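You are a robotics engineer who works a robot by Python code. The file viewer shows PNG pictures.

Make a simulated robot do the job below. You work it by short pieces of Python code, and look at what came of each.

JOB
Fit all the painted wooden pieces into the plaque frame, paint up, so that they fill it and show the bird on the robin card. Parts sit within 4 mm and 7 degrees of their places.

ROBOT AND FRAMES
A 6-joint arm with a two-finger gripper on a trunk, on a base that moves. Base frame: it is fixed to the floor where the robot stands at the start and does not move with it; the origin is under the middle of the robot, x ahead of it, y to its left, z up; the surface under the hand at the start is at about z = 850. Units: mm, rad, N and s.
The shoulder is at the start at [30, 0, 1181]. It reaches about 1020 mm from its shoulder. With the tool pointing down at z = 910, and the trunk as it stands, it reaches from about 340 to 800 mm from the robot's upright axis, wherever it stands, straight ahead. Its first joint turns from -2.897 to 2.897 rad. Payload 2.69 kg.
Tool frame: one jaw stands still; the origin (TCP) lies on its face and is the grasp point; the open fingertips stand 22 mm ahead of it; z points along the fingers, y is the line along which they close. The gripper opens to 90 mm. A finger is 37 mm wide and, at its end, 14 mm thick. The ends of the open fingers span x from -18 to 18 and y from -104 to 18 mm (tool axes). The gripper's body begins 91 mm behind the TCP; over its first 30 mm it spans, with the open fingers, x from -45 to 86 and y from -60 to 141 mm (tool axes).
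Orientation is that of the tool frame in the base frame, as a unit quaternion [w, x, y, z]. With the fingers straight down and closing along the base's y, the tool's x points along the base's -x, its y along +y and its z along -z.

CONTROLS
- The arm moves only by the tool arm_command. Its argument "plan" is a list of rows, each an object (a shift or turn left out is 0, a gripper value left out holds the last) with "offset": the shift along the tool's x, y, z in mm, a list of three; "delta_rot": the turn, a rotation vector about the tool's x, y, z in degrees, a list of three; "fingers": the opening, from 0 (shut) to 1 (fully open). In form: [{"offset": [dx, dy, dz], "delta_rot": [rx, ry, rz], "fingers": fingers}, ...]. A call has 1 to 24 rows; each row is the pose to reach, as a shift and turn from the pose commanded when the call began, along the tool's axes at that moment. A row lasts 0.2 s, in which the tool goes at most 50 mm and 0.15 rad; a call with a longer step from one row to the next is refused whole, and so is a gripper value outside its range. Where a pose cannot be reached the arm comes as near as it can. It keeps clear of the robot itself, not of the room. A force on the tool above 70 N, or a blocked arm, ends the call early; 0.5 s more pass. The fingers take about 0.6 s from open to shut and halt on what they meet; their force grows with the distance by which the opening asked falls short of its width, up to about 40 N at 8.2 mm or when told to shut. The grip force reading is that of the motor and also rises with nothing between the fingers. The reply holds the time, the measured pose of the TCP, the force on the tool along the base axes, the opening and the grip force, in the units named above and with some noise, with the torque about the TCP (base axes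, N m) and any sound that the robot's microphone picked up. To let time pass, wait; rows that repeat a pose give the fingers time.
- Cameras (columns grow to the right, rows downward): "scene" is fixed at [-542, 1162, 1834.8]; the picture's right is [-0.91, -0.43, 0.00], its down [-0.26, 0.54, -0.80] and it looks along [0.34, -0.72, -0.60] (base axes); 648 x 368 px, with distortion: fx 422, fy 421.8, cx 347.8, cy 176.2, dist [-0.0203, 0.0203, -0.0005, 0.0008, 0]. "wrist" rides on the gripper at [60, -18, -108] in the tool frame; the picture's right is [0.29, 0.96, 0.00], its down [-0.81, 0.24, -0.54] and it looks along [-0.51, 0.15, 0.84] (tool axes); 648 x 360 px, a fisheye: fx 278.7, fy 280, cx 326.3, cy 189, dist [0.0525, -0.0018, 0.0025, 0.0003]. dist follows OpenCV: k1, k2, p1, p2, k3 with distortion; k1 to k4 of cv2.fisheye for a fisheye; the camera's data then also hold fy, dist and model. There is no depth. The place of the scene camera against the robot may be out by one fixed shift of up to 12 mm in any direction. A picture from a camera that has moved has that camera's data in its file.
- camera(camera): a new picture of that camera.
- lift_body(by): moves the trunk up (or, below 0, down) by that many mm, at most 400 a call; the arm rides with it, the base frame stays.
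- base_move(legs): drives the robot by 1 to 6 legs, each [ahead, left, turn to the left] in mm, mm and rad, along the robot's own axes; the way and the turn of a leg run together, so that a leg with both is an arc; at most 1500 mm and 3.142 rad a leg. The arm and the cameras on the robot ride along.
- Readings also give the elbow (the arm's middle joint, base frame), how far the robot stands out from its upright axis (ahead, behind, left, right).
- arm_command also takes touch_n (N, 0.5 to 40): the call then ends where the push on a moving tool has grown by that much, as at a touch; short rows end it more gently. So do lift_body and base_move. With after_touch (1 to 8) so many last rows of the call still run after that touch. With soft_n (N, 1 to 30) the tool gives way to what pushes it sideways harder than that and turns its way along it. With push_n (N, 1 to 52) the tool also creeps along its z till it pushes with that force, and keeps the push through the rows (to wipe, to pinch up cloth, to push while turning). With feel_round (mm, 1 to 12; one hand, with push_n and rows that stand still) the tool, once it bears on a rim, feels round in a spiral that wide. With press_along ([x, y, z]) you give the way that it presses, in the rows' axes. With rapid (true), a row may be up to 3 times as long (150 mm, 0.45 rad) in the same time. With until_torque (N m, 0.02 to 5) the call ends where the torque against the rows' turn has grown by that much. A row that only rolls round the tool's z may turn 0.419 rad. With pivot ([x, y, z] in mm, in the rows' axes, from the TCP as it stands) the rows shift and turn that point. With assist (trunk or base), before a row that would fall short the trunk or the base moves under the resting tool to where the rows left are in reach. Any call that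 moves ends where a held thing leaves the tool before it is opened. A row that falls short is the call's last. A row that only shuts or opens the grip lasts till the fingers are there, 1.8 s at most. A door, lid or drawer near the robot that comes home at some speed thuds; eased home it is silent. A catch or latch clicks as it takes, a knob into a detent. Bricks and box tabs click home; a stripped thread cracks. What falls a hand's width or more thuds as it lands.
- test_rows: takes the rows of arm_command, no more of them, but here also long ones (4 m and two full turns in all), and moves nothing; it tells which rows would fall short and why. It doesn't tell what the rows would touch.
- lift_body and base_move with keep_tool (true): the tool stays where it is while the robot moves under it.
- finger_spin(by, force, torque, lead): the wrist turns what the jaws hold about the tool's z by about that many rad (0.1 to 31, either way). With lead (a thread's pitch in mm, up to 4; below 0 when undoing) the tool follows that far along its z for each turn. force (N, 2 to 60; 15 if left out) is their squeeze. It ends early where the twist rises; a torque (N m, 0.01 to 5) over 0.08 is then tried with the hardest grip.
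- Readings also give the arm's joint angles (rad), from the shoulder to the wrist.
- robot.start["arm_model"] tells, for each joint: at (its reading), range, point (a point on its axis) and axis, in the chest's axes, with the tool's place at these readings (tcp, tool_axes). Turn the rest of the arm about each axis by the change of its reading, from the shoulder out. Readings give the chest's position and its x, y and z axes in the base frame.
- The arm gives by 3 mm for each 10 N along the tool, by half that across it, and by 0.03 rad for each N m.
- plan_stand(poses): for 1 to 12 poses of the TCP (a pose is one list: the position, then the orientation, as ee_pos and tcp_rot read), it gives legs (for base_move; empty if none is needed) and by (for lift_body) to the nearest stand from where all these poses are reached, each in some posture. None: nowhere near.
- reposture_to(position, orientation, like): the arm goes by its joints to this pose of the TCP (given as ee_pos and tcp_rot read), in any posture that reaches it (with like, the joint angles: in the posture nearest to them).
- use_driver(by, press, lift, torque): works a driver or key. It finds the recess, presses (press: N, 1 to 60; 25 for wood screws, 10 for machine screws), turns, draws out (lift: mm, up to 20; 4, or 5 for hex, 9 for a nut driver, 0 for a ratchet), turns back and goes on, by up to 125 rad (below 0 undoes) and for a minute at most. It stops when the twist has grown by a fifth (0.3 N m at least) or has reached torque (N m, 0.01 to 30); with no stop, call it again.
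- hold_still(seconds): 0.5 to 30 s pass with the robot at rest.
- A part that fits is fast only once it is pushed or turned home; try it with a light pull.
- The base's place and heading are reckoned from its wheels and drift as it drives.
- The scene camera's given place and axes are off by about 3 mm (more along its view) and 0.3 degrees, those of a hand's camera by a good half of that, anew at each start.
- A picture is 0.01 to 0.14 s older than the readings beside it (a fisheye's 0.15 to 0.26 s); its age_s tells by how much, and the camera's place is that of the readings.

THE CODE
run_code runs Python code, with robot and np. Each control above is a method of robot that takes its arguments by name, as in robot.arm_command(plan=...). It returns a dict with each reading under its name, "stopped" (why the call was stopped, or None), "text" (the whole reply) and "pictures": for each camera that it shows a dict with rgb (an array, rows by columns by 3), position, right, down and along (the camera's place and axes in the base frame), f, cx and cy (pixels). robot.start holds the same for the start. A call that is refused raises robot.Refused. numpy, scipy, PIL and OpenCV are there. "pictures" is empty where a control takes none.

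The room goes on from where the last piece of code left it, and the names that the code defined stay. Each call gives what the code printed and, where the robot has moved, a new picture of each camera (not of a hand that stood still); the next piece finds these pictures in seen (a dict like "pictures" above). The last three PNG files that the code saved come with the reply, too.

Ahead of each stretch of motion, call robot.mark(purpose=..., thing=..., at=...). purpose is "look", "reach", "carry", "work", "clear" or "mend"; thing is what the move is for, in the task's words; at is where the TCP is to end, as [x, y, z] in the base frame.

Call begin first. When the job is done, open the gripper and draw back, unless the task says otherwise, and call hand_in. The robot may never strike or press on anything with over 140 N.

Request:
begin()

```text
The code runs in /workdir/runs/start0.
t: 0.0
ee_pos: [448.8, -0.1, 1166.4]
tcp_rot: [-0.001, 0.0, 1.0, 0.001]
contact_force: [0.1, 0.7, 0.1]
ft_torque: [0.02, 0.0, -0.01]
width: 89.8
finger_force: 0.0
joint angles: [0.002, 0.108, 0.0, 2.051, 0.0, 0.981, -0.002]
elbow: [113.2, 0.3, 1579.5]
trunk travel left (down, up): [-250.0, 290.0]
robot x, y, heading: [0.4, 0.3, 0.003]
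stands out: [496.0, 270.0, 270.0, 270.0]
chest position: [2.5, 0.4, 1180.9]
chest axes: [[1.0, 0.0, -0.0021], [0.0, 1.0, 0.0], [0.0021, 0.0, 1.0]]
at 0 s; pictures: scene, wrist
```

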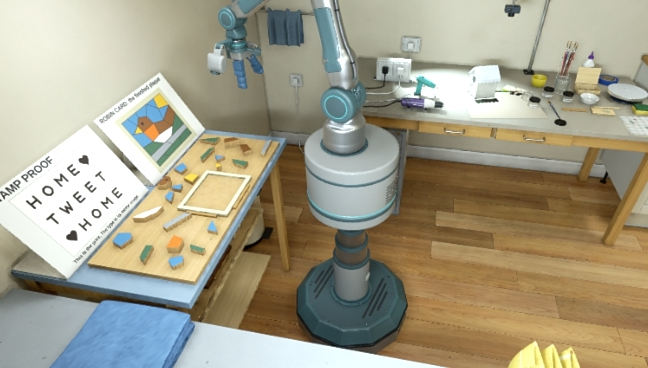

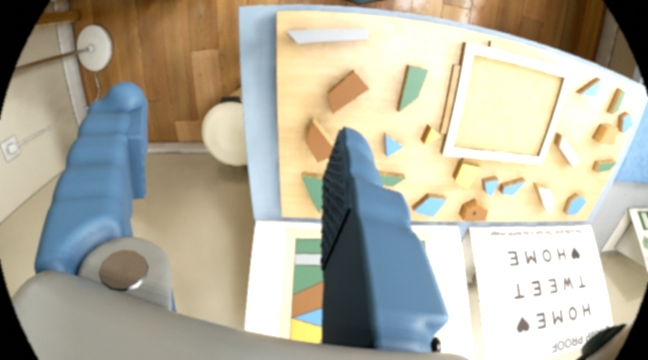

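```python
import cv2, pickle, os
from PIL import Image
print(os.getcwd())
print({k:v for k,v in robot.start.items() if k not in('pictures','text')})
for k,p in robot.start['pictures'].items():
    print(k,{a:b for a,b in p.items() if a!='rgb'})
S=robot.start['pictures']
Image.fromarray(S['scene']['rgb'][50:310,0:300]).resize((1500,1300),Image.BICUBIC).save('s.png')
Image.fromarray(S['wrist']['rgb']).resize((648*3,360*3),Image.BICUBIC).save('w.png')
```

```text
/workdir/runs/start0
{'stopped': None, 't': 0.0, 'ee_pos': [448.8, -0.1, 1166.4], 'tcp_rot': [-0.001, 0.0, 1.0, 0.001], 'contact_force': [0.1, 0.7, 0.1], 'ft_torque': [0.02, 0.0, -0.01], 'width': 89.8, 'finger_force': 0.0, 'joint angles': [0.002, 0.108, 0.0, 2.051, 0.0, 0.981, -0.002], 'elbow': [113.2, 0.3, 1579.5], 'trunk travel left (down, up)': [-250.0, 290.0], 'robot x, y, heading': [0.4, 0.3, 0.003], 'stands out': [496.0, 270.0, 270.0, 270.0], 'chest position': [2.5, 0.4, 1180.9], 'chest axes': [[1.0, 0.0, -0.0021], [0.0, 1.0, 0.0], [0.0021, 0.0, 1.0]], 'arm_model': {'at': [0.00157, 0.10908, 0.0, 2.05006, -0.00017, 0.9814, -0.0014], 'range': [[-2.86234, 2.86234], [-1.46608, 2.05949], [0.0, 0.0], [0.03491, 2.56563], [-2.86234, 2.86234], [-2.00713, 2.00713], [-3.00197, 3.00197]], 'point': [[27.9, 0.0, -172.4], [27.5, 0.0, 0.7], [40.5, 0.0, 121.7], [110.1, -0.1, 399.8], [231.8, -0.3, 366.5], [443.9, -0.6, 225.6], [444.1, -0.6, 155.6]], 'axis': [[0.0021, 0.0, -1.0], [0.0015, 1.0, 0.0], [0.0, 0.0, 0.0], [0.0015, 1.0, 0.0], [0.833, -0.0013, -0.5532], [0.0014, 1.0, -0.0001], [0.0032, -0.0001, -1.0]], 'slides': [False, False, False, False, False, False, False], 'tcp': [444.7, -0.6, -12.4], 'tool_axes': [[-1.0, 0.0, -0.0032], [0.0, 1.0, -0.0001], [0.0032, -0.0001, -1.0]]}}
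scene {'position': array([-542. , 1162. , 1834.8]), 'right': array([-0.905 , -0.4254,  0.    ]), 'down': array([-0.256 ,  0.5445, -0.7987]), 'along': array([ 0.3398, -0.7228, -0.6017]), 'f': 422.0, 'cx': 347.8, 'cy': 176.2, 'fy': 421.8, 'dist': array([-0.0203,  0.0203, -0.0005,  0.0008,  0.    ]), 'model': 'radial', 'age_s': 0.076}
wrist {'position': array([ 390.9,  -18.2, 1275.6]), 'right': array([-2.893e-01,  9.572e-01,  7.000e-04]), 'down': array([0.8083, 0.2439, 0.5359]), 'along': array([ 0.5129,  0.1557, -0.8443]), 'f': 278.7, 'cx': 326.3, 'cy': 189.0, 'fy': 280.0, 'dist': array([ 0.0525, -0.0018,  0.0025,  0.0003]), 'model': 'fisheye', 'age_s': 0.219}
at 0 s; pictures: s.png, w.png
```

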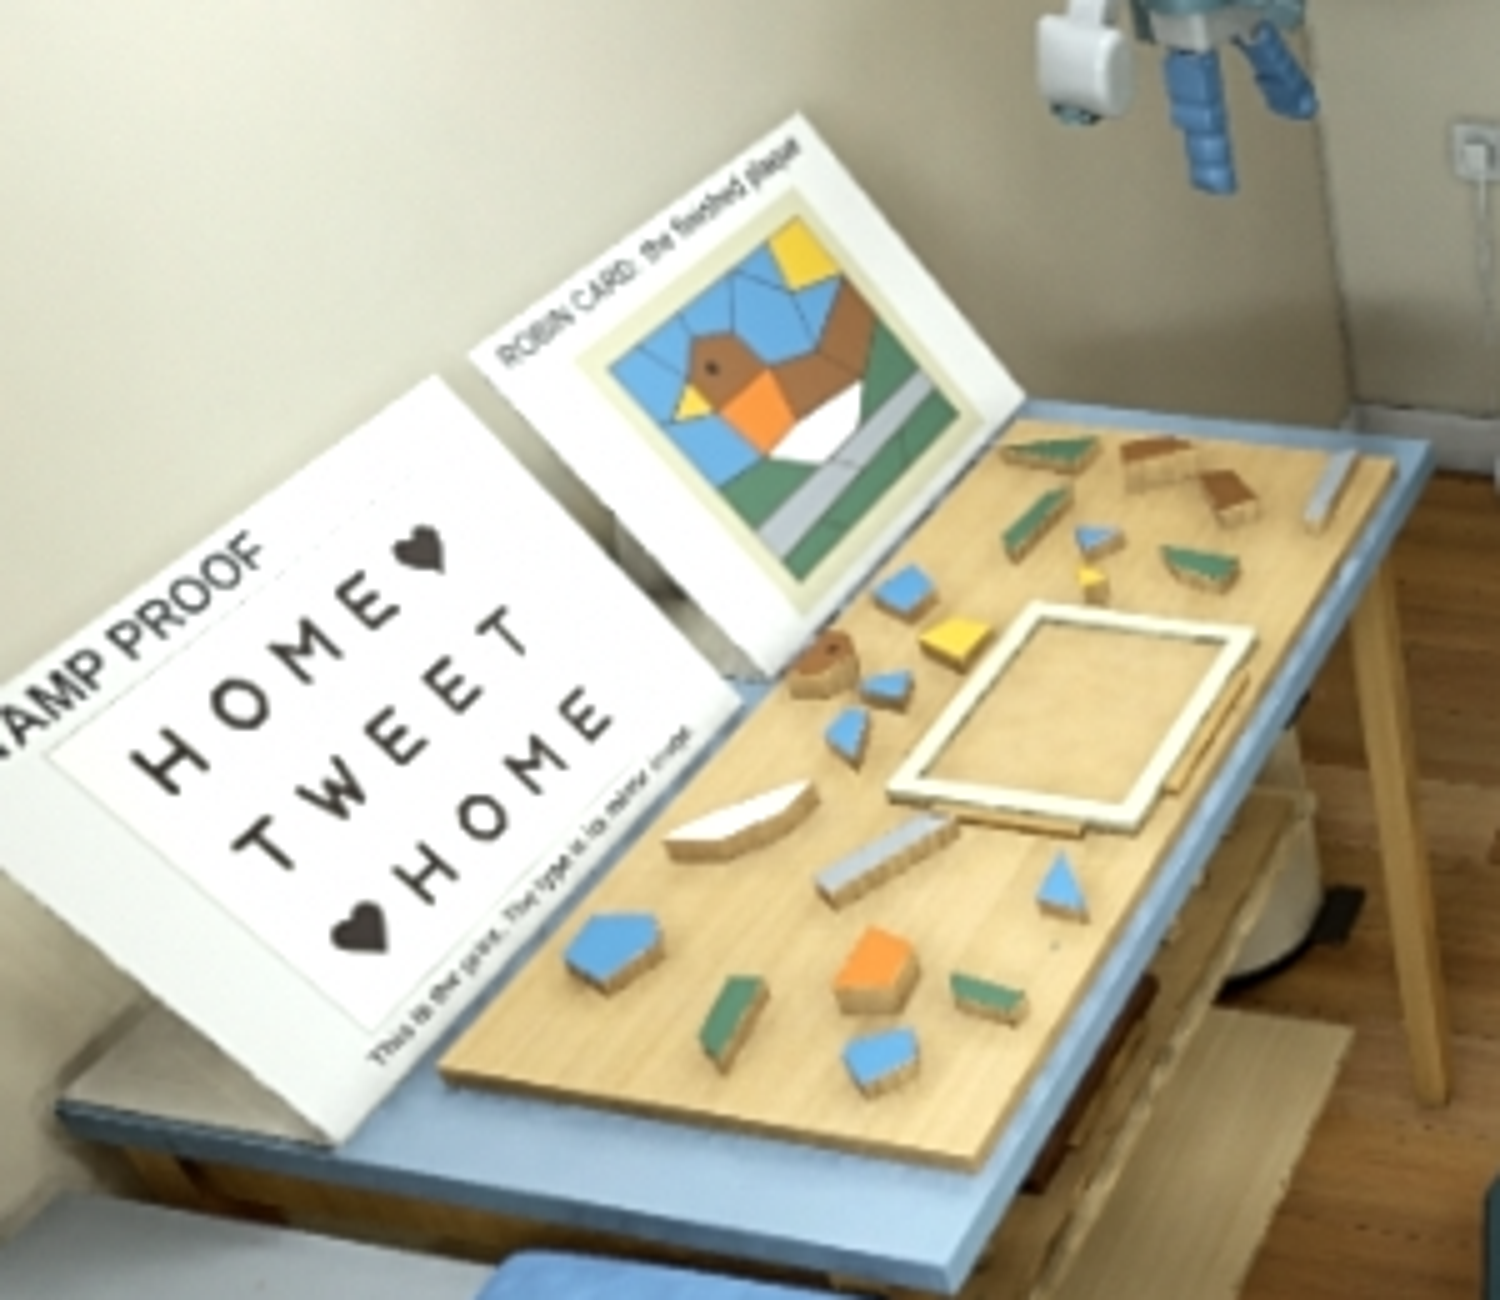

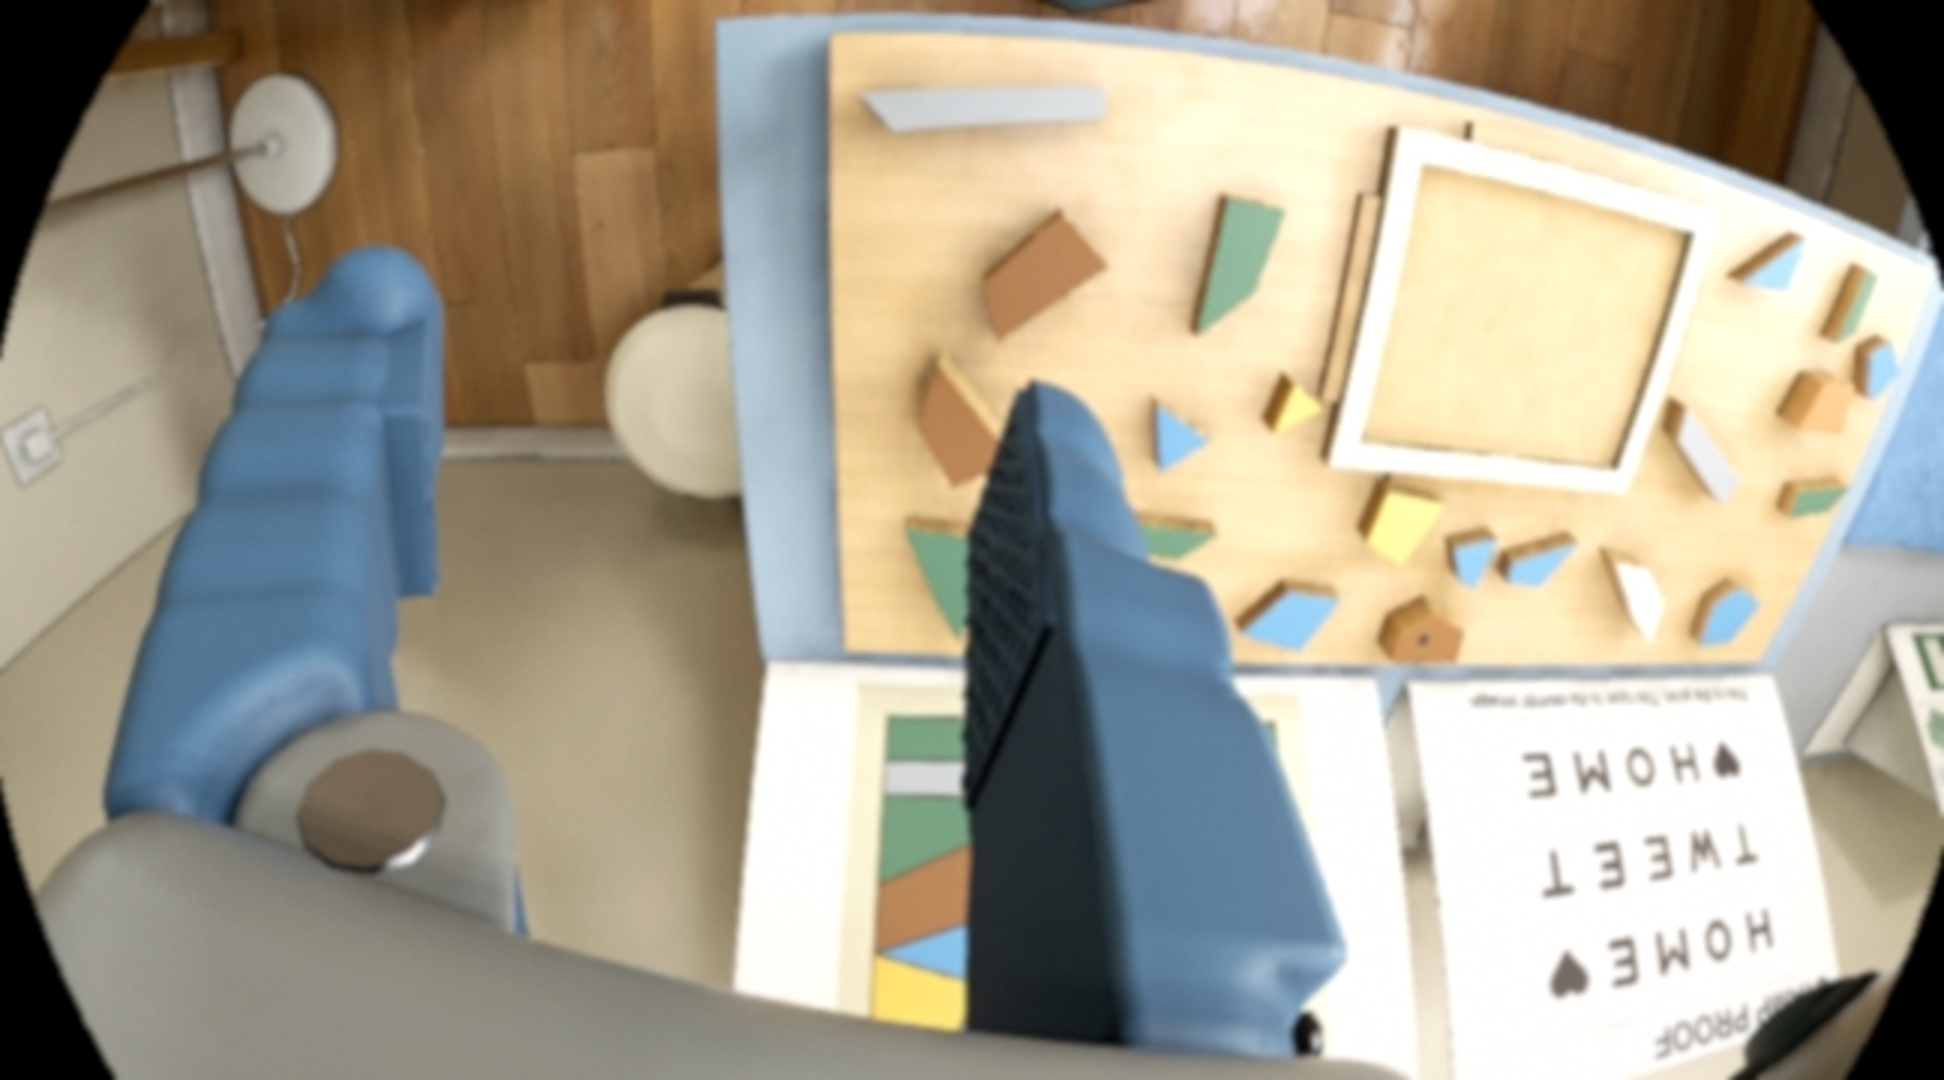

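```python
lib = r'''
import numpy as np, cv2, pickle
from PIL import Image, ImageDraw
from scipy.spatial.transform import Rotation as Rot
def camR(c): 
    R=np.array([c['right'],c['down'],c['along']],float)
    u,s,vt=np.linalg.svd(R); return u@vt
def proj(c,P):
    P=np.asarray(P,float); sh=P.shape[:-1]
    q=(P.reshape(-1,3)-c['position'])@camR(c).T
    d=c['dist']
    if c['model']=='fisheye':
        r=np.hypot(q[:,0],q[:,1]); th=np.arctan2(r,q[:,2]); t2=th*th
        td=th*(1+d[0]*t2+d[1]*t2**2+d[2]*t2**3+d[3]*t2**4)
        s=td/np.maximum(r,1e-9); x=q[:,0]*s; y=q[:,1]*s
    else:
        a=q[:,0]/q[:,2]; b=q[:,1]/q[:,2]; r2=a*a+b*b
        k=1+d[0]*r2+d[1]*r2*r2+d[4]*r2**3
        x=a*k+2*d[2]*a*b+d[3]*(r2+2*a*a); y=b*k+d[2]*(r2+2*b*b)+2*d[3]*a*b
    return np.stack([c['f']*x+c['cx'],c['fy']*y+c['cy']],-1).reshape(sh+(2,))
def ray(c,uv):
    uv=np.asarray(uv,float); sh=uv.shape[:-1]; uv=uv.reshape(-1,2)
    x=(uv[:,0]-c['cx'])/c['f']; y=(uv[:,1]-c['cy'])/c['fy']; d=c['dist']
    if c['model']=='fisheye':
        td=np.hypot(x,y); th=td.copy()
        for i in range(12):
            t2=th*th
            th=th-(th*(1+d[0]*t2+d[1]*t2**2+d[2]*t2**3+d[3]*t2**4)-td)/(1+3*d[0]*t2+5*d[1]*t2**2+7*d[2]*t2**3+9*d[3]*t2**4)
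        s=np.sin(th)/np.maximum(td,1e-9); q=np.stack([x*s,y*s,np.cos(th)],-1)
    else:
        a=x.copy(); b=y.copy()
        for i in range(12):
            r2=a*a+b*b; k=1+d[0]*r2+d[1]*r2*r2+d[4]*r2**3
            a,b=(x-(2*d[2]*a*b+d[3]*(r2+2*a*a)))/k,(y-(d[2]*(r2+2*b*b)+2*d[3]*a*b))/k
        q=np.stack([a,b,np.ones_like(a)],-1); q/=np.linalg.norm(q,axis=1)[:,None]
    return (q@camR(c)).reshape(sh+(3,))
def onz(c,uv,z):
    r=ray(c,uv); t=(z-c['position'][2])/r[...,2]
    return c['position']+r*t[...,None]
def tri(cs,uvs):
    A=np.zeros((3,3)); b=np.zeros(3)
    for c,uv in zip(cs,uvs):
        r=ray(c,uv); M=np.eye(3)-np.outer(r,r); A+=M; b+=M@c['position']
    P=np.linalg.solve(A,b)
    return P,[proj(c,P)-uv for c,uv in zip(cs,uvs)]
def ortho(c,z,x0,x1,y0,y1,s=2.0,img=None):
    # up = +x, left = +y
    X=x1-(np.arange(int((x1-x0)*s))+.5)/s; Y=y1-(np.arange(int((y1-y0)*s))+.5)/s
    P=np.stack(list(np.meshgrid(X,Y,indexing='ij'))+[np.full((len(X),len(Y)),float(z))],-1)
    uv=proj(c,P).astype(np.float32)
    im=c['rgb'] if img is None else img
    return cv2.remap(im.astype(np.float32),uv[...,0],uv[...,1],cv2.INTER_CUBIC).clip(0,255).astype(np.uint8)
def grid(im,x0,x1,y0,y1,s,step=50,lines=False):
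    im=im.copy()
    for x in np.arange(np.ceil(x0/step)*step,x1,step):
        r=int((x1-x)*s); cv2.line(im,(0,r),(12,r),(255,0,0),1); cv2.putText(im,str(int(x)),(14,r+4),0,0.45,(255,0,0),1)
        for y in np.arange(np.ceil(y0/step)*step,y1,step):
            cv2.drawMarker(im,(int((y1-y)*s),r),(255,0,0),cv2.MARKER_CROSS,5,1)
    for y in np.arange(np.ceil(y0/step)*step,y1,step):
        cc=int((y1-y)*s); cv2.line(im,(cc,0),(cc,12),(255,0,0),1); cv2.putText(im,str(int(y)),(cc-12,26),0,0.45,(255,0,0),1)
    return im
def save(im,n): Image.fromarray(np.asarray(im).clip(0,255).astype(np.uint8)).save(n)
def zoom(im,u0,u1,v0,v1,k): return cv2.resize(np.asarray(im,np.float32)[v0:v1,u0:u1],None,fx=k,fy=k,interpolation=cv2.INTER_CUBIC).clip(0,255).astype(np.uint8)
def q2R(q): return Rot.from_quat([q[1],q[2],q[3],q[0]]).as_matrix()
def R2q(R):
    q=Rot.from_matrix(R).as_quat(); return [q[3],q[0],q[1],q[2]]
'''
open('lib.py','w').write(lib); exec(lib)
def snap(cam,n=6):
    rs=[robot.camera(camera=cam) for i in range(n)]
    ps=[r['pictures'][cam] for r in rs]
    c=dict(ps[-1]); c['rgb']=np.mean([p['rgb'].astype(np.float32) for p in ps],0)
    for k in('position','right','down','along'): c[k]=np.mean([p[k] for p in ps],0)
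    c['r']=[{k:v for k,v in r.items() if k not in('pictures','text')} for r in rs]
    c['sd']=np.std([p['position'] for p in ps],0)
    return c
sc0=snap('scene',12); w0=snap('wrist',12)
print(w0['r'][-1], w0['sd'], w0['position'])
save(grid(ortho(w0,865,300,800,-300,700,1.8),300,800,-300,700,1.8),'w.png')
save(grid(ortho(sc0,865,300,800,-300,700,1.8),300,800,-300,700,1.8),'s.png')
save(zoom(sc0['rgb'],90,210,65,190,10),'c.png')
```

```text
{'stopped': None, 'taken': ''} [5.68434189e-14 3.55271368e-15 2.27373675e-13] [ 390.9  -18.2 1275.6]
at 0 s; pictures: w.png, s.png, c.png
```

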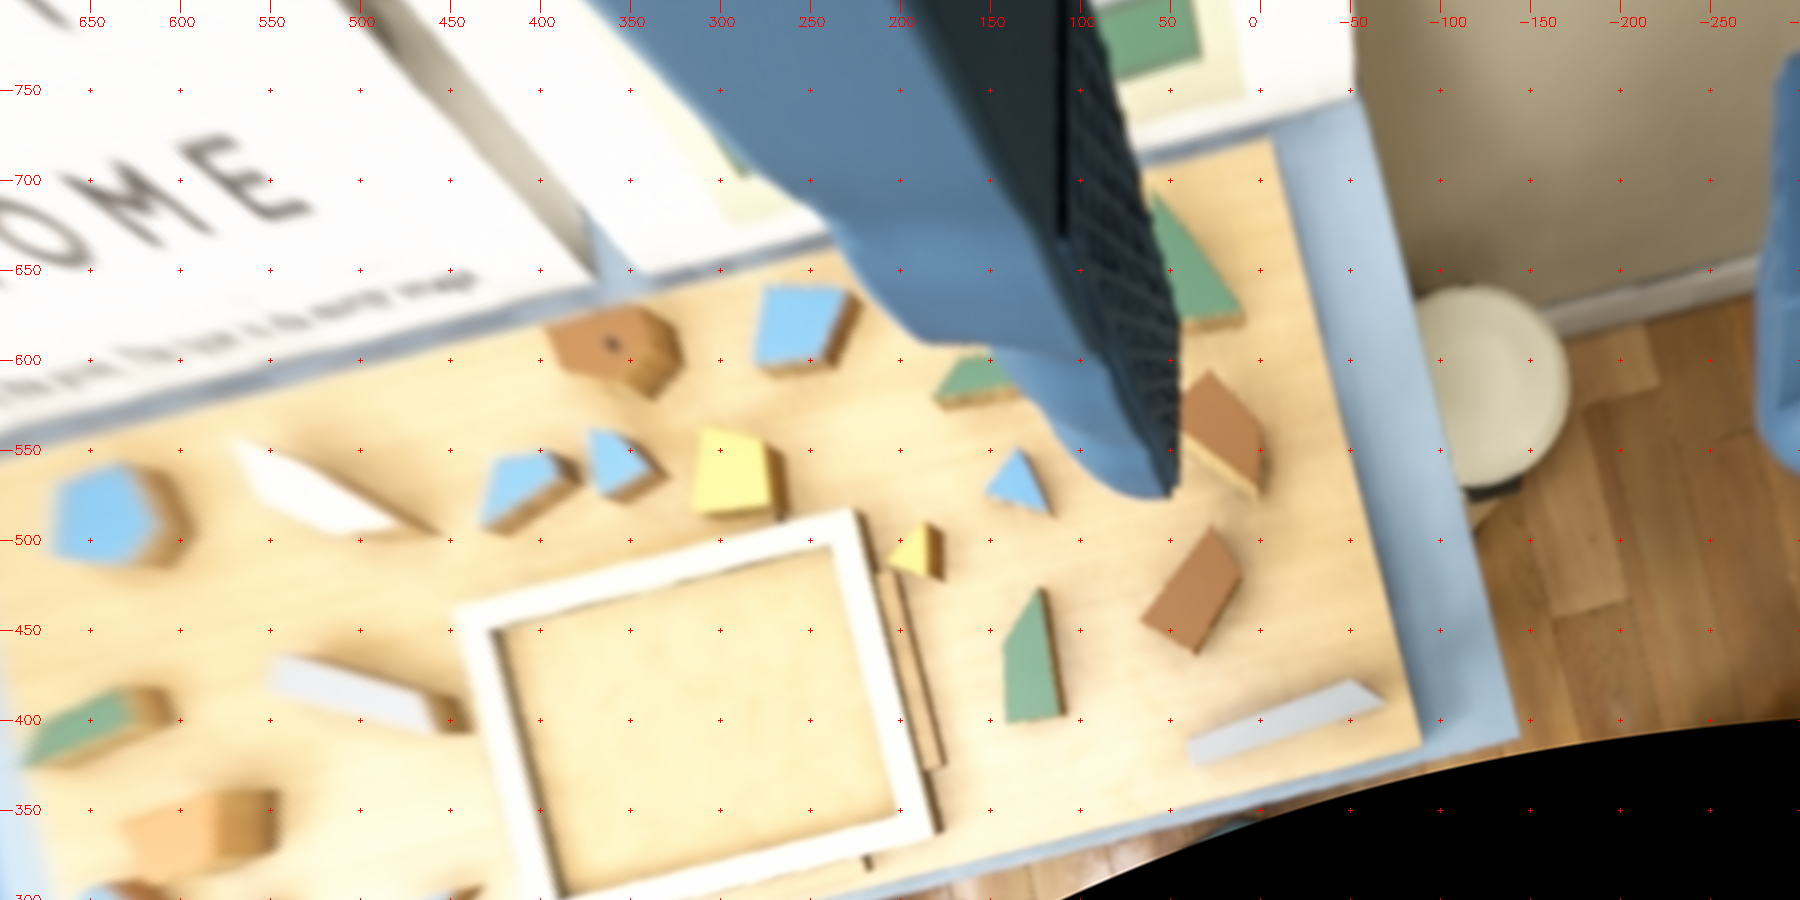

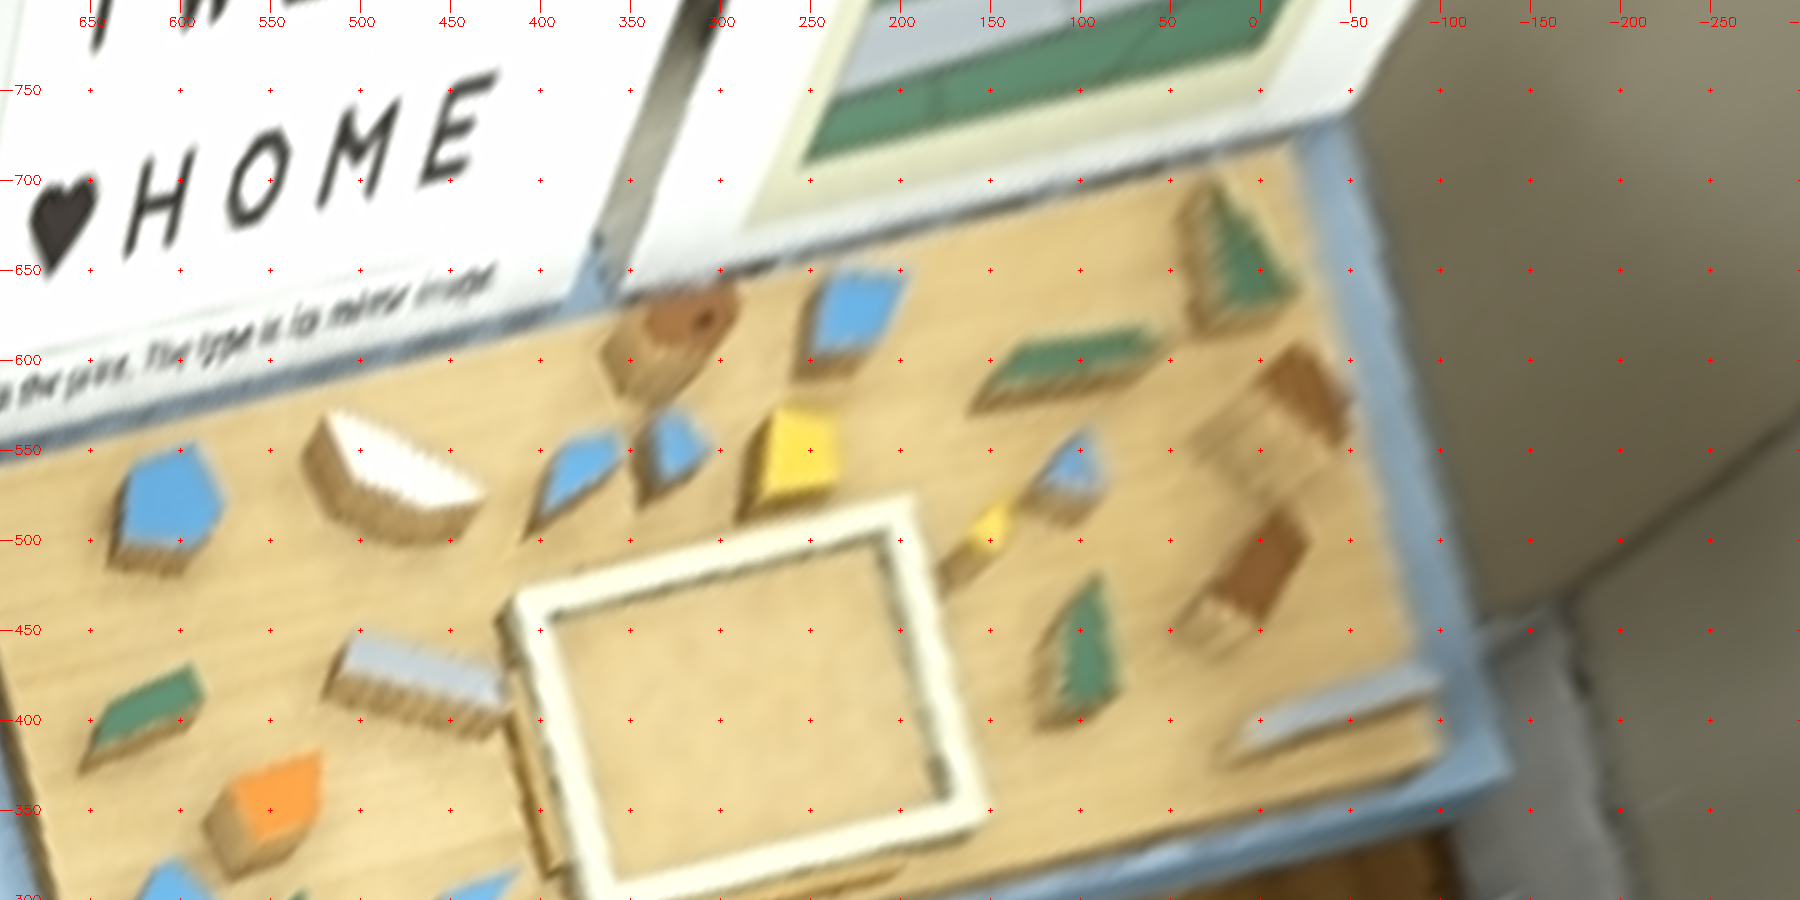

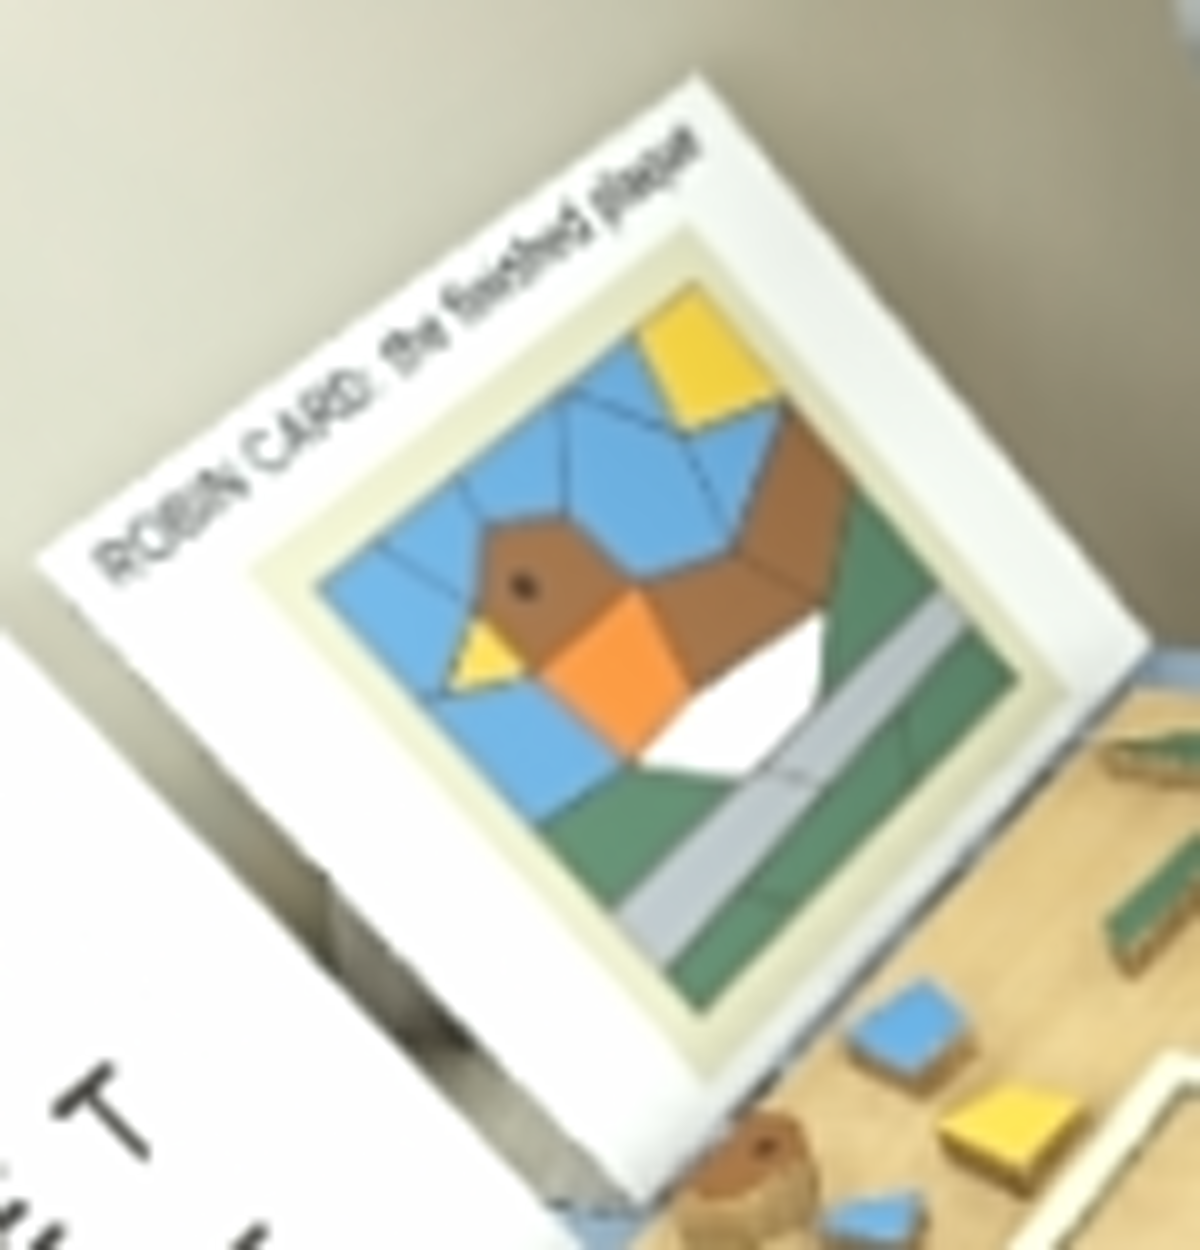

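```python
cs=np.array([(315,585),(697,282),(1020,680),(702,1018)],float)
uv=(cs+.5)/10-.5+[90,65]
def planeH(c,uv,W,H):
    r=ray(c,uv)@camR(c).T; n=r[:,:2]/r[:,2:]
    return cv2.getPerspectiveTransform(np.float32([[0,H],[W,H],[W,0],[0,0]]),np.float32(n))
Hc=planeH(sc0,uv,190,150)
print(np.linalg.norm(Hc[:,0]),np.linalg.norm(Hc[:,1]),Hc[:,0]@Hc[:,1])
def rectH(c,Hc,x0,x1,y0,y1,s):
    X=x0+(np.arange(int((x1-x0)*s))+.5)/s; Y=y1-(np.arange(int((y1-y0)*s))+.5)/s
    XX,YY=np.meshgrid(X,Y); q=np.stack([XX,YY,np.ones_like(XX)],-1)@Hc.T
    q=q*np.sign(q[...,2:])
    P=c['position']+q@camR(c)*100
    u=proj(c,P).astype(np.float32)
    return cv2.remap(c['rgb'].astype(np.float32),u[...,0],u[...,1],cv2.INTER_LANCZOS4).clip(0,255).astype(np.uint8)
im=rectH(sc0,Hc,-10,200,-10,160,6)
for x in range(0,200,10):
    for y in range(0,160,10):
        cv2.drawMarker(im,(int((x+10)*6),int((160-y)*6)),(255,0,0),cv2.MARKER_CROSS,4,1)
    cv2.putText(im,str(x),(int((x+10)*6)-10,1010),0,0.45,(255,0,0),1)
for y in range(0,160,10): cv2.putText(im,str(y),(5,int((160-y)*6)+4),0,0.45,(255,0,0),1)
save(im,'c.png')
save(zoom(sc0['rgb'],195,285,0,100,12),'g.png')
save(zoom(sc0['rgb'],170,270,160,235,14),'f.png')
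print(np.abs(sc0['rgb']-S['scene']['rgb']).mean(), np.abs(w0['rgb']-S['wrist']['rgb']).mean())
```

```text
0.0008614490342424744 0.0008511006768153908 -6.3868013781161485e-09
0.6539061 1.906843
at 0 s; pictures: c.png, g.png, f.png
```

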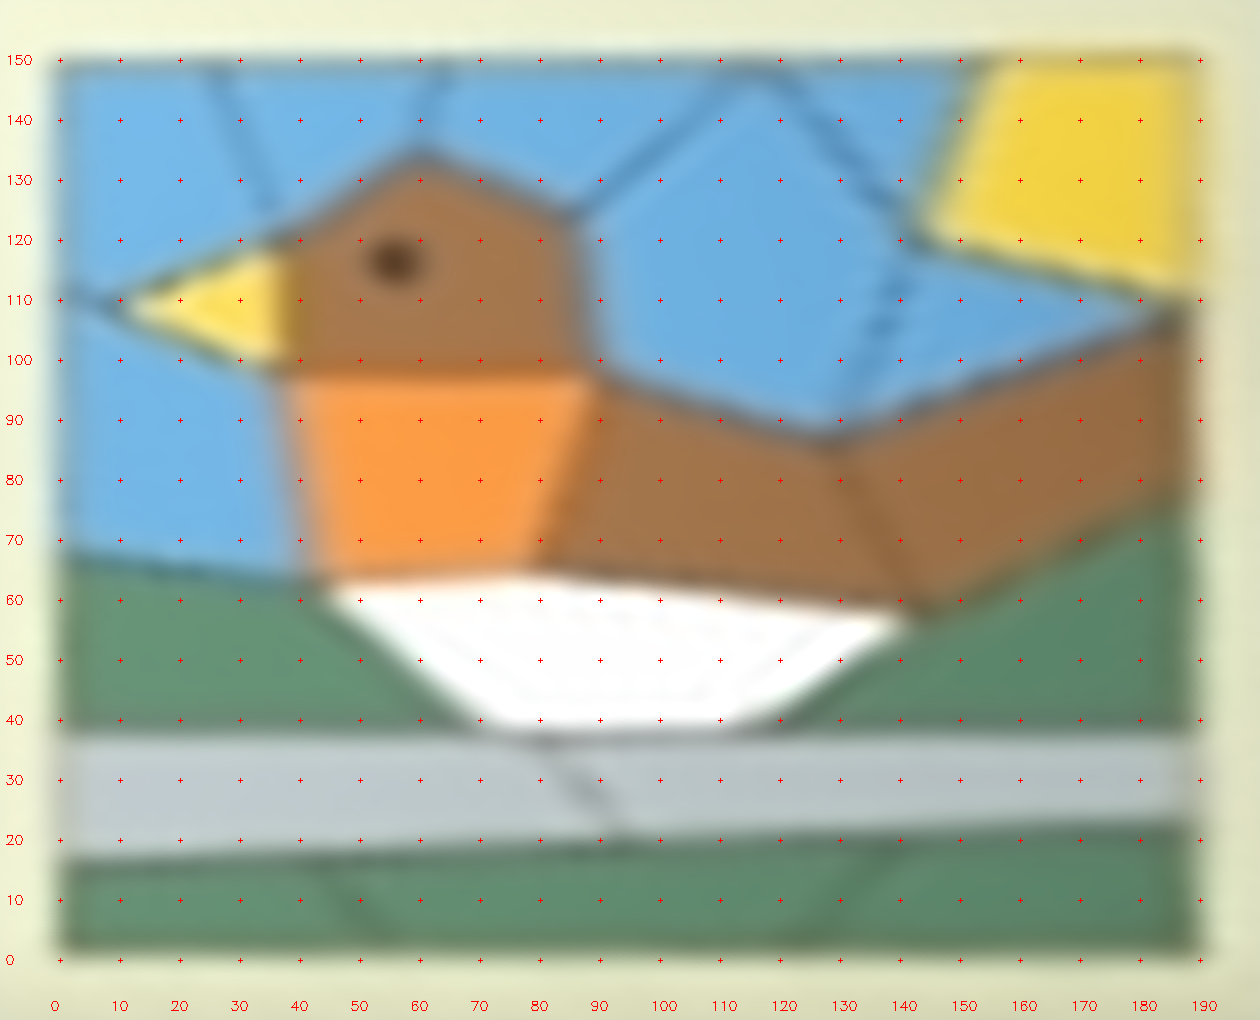

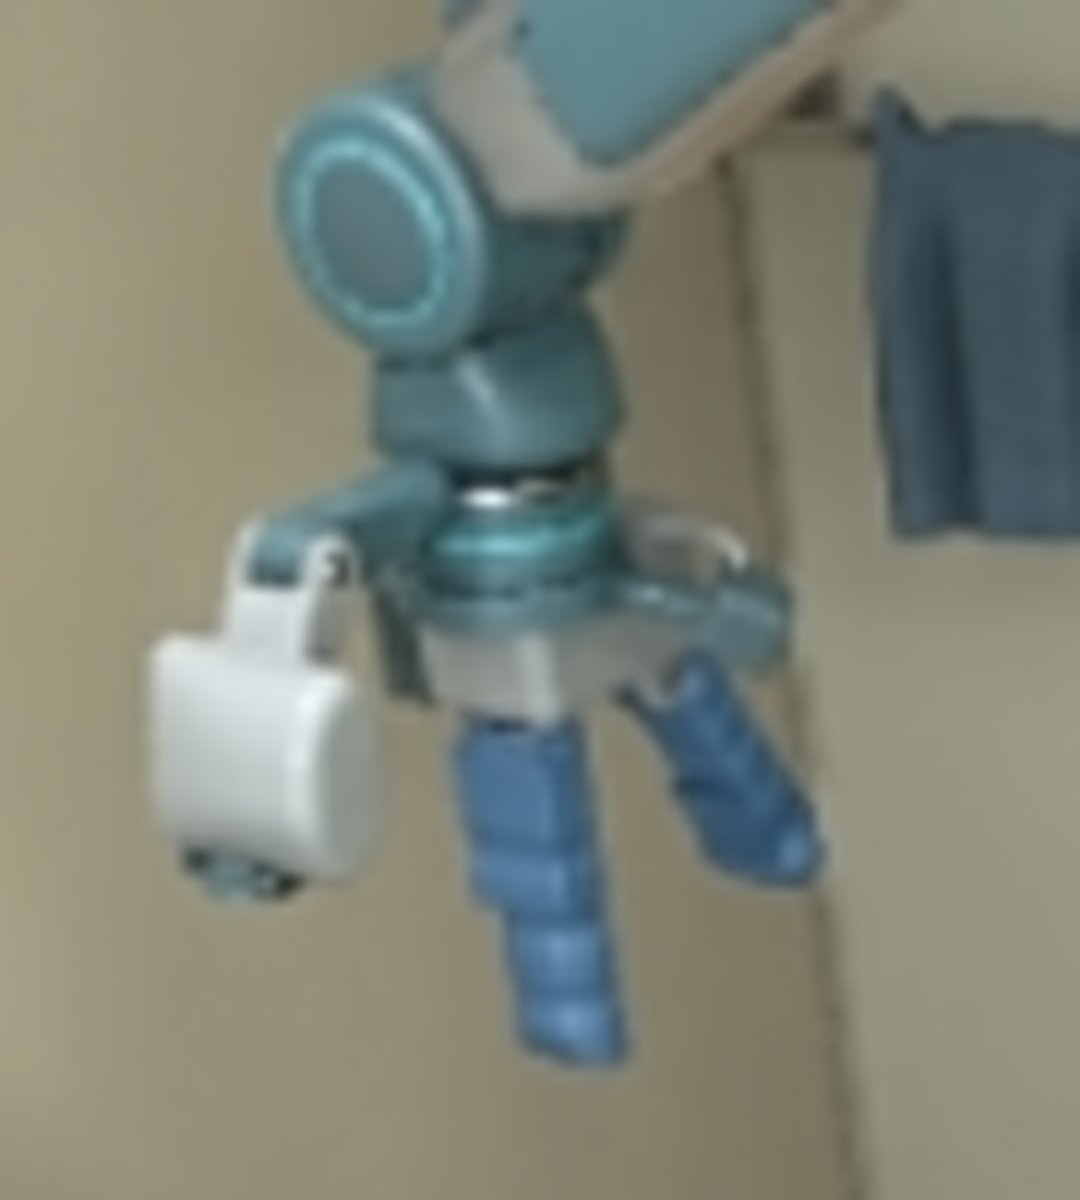

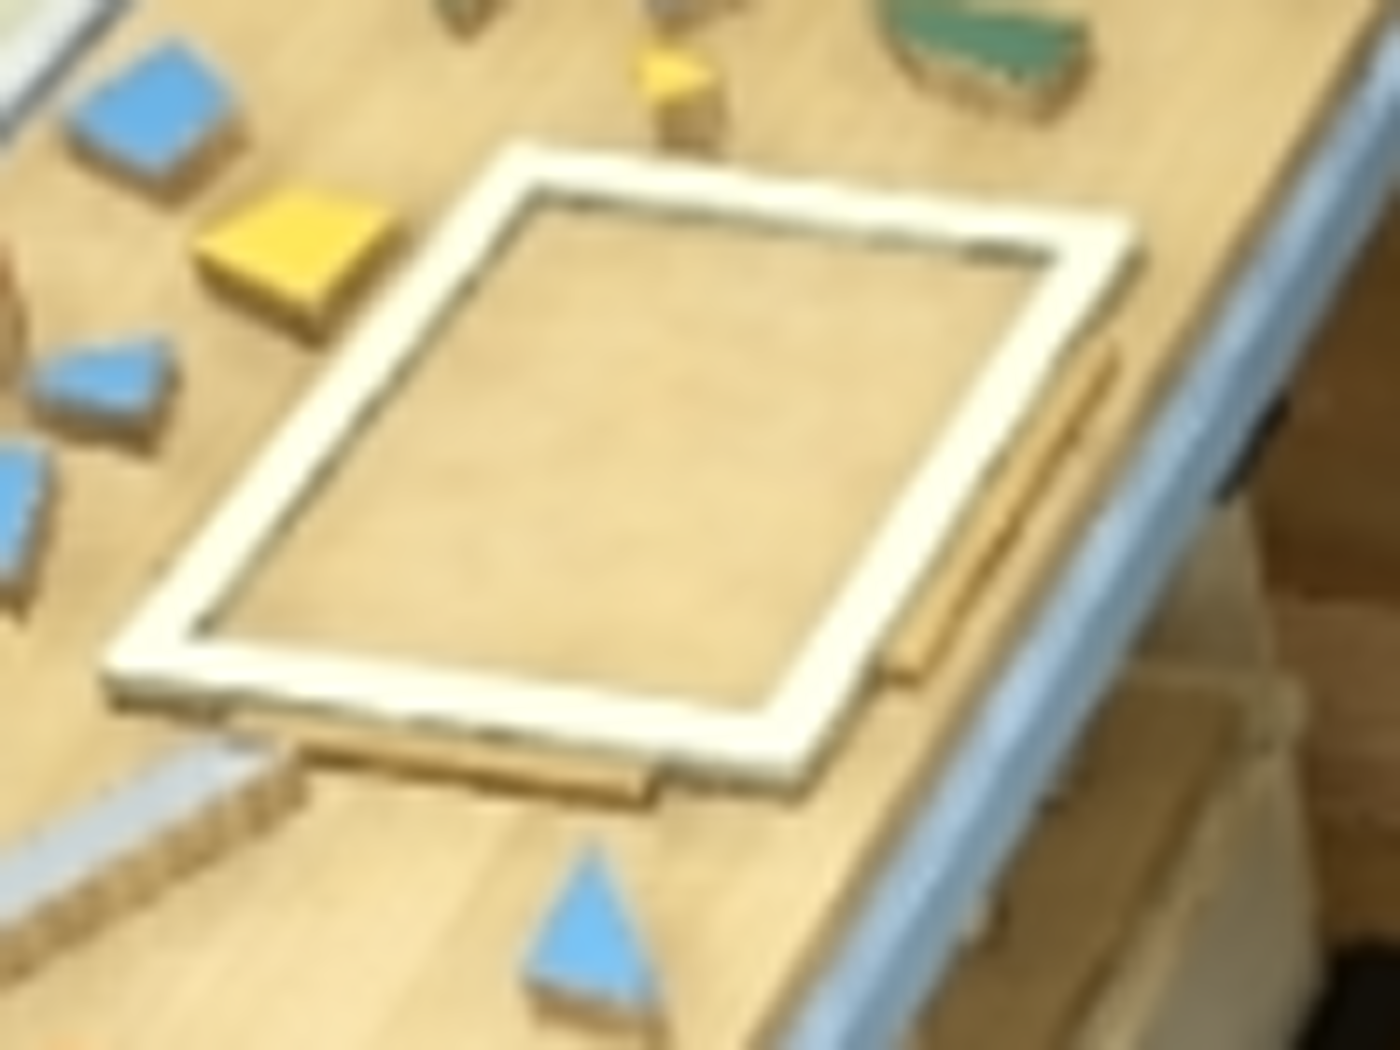

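```python
R0=q2R(robot.start['tcp_rot']); p0=np.array(robot.start['ee_pos'])
print('cam in tool',R0.T@(w0['position']-p0), (camR(w0)@R0).round(4))
def T2W(P,R=R0,p=p0): return np.asarray(P,float)@R.T+p
def drawpoly(im,c,P,k,o=(0,0),col=(255,0,0),closed=True,n=8):
    P=np.asarray(P,float); Q=np.roll(P,-1,0)
    if not closed: P,Q=P[:-1],Q[:-1]
    pts=np.concatenate([np.linspace(a,b,n) for a,b in zip(P,Q)])
    u=(proj(c,pts)-o+.5)*k-.5
    cv2.polylines(im,[np.round(u*16).astype(np.int32)],False,col,1,cv2.LINE_AA,4)
im=zoom(w0['rgb'],0,648,0,360,3)
im2=zoom(sc0['rgb'],195,285,0,100,12)
for (I,c,k,o) in((im,w0,3,(0,0)),(im2,sc0,12,(195,0))):
    for y in (0,-90):
        drawpoly(I,c,T2W([(-18,y,22),(18,y,22),(18,y,-22),(-18,y,-22)]),k,o)
    drawpoly(I,c,T2W([(-18,0,22),(18,0,22),(18,14,22),(-18,14,22)]),k,o,(0,255,0))
    drawpoly(I,c,T2W([(-18,-90,22),(18,-90,22),(18,-104,22),(-18,-104,22)]),k,o,(0,255,0))
    drawpoly(I,c,T2W([(-18,0,0),(18,0,0)]),k,o,(255,255,0))
    drawpoly(I,c,T2W([(-18,-90,0),(18,-90,0)]),k,o,(255,255,0))
save(im,'w.png'); save(im2,'g.png')
def Z(p,o,k): return (np.array(p,float)+.5)/k-.5+o
for n,a,b in [('frame inner far right',(1367,440),(535,187)),('inner near right',(1420,165),(1060,242)),('inner near left',(1692,235),(765,712)),('inner far left',(1618,470),(185,637))]:
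    print(n,tri([w0,sc0],[Z(a,(0,0),3),Z(b,(170,160),14)]))
for n,a,b in [('board near right',(831,33),(1395,458)),('board far right',(843,652),(1018,420)),('table near right',(716,20),(1430,440)),('eye',(1423,640),(832,650))]:
    print(n,tri([w0,sc0],[Z(a,(0,0),3),Z(b,(0,50),5)]))
```

```text
cam in tool [  58.11831996  -17.88168004 -109.11996336] [[ 0.2893  0.9572  0.0018]
 [-0.8072  0.245  -0.5371]
 [-0.5145  0.154   0.8435]]
frame inner far right (array([487.6920723 , 227.7144132 , 884.73943943]), [array([-0.26424675, -1.84856814]), array([-0.77548385, -0.27671577])])
inner near right (array([346.30752694, 187.30966397, 883.06337605]), [array([-0.6866594 , -3.22124063]), array([-1.29623143, -0.09632051])])
inner near left (array([300.28467812, 370.51831238, 880.41457092]), [array([-0.41595247, -2.77497684]), array([-1.41423547, -0.23150795])])
inner far left (array([445.36555374, 409.18005399, 881.51628876]), [array([-0.18330272, -1.52494148]), array([-0.79818613, -0.31748781])])
board near right (array([381.16992118, -93.38561128, 868.68653449]), [array([-1.85907497, -3.6253486 ]), array([-1.29064542,  0.32439271])])
board far right (array([715.14751377,  -8.07106106, 871.35876771]), [array([-0.10950604, -1.92030295]), array([-0.72139988, -0.44091514])])
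table near right (array([ 386.17134157, -153.77262961,  850.7576484 ]), [array([-2.25881297, -3.65630749]), array([-1.36799108,  0.46880283])])
eye (array([591.93901525, 333.01450913, 891.94202776]), [array([-0.09914999, -1.28970526]), array([-0.59671742, -0.35625029])])
at 0 s; pictures: w.png, g.png
```

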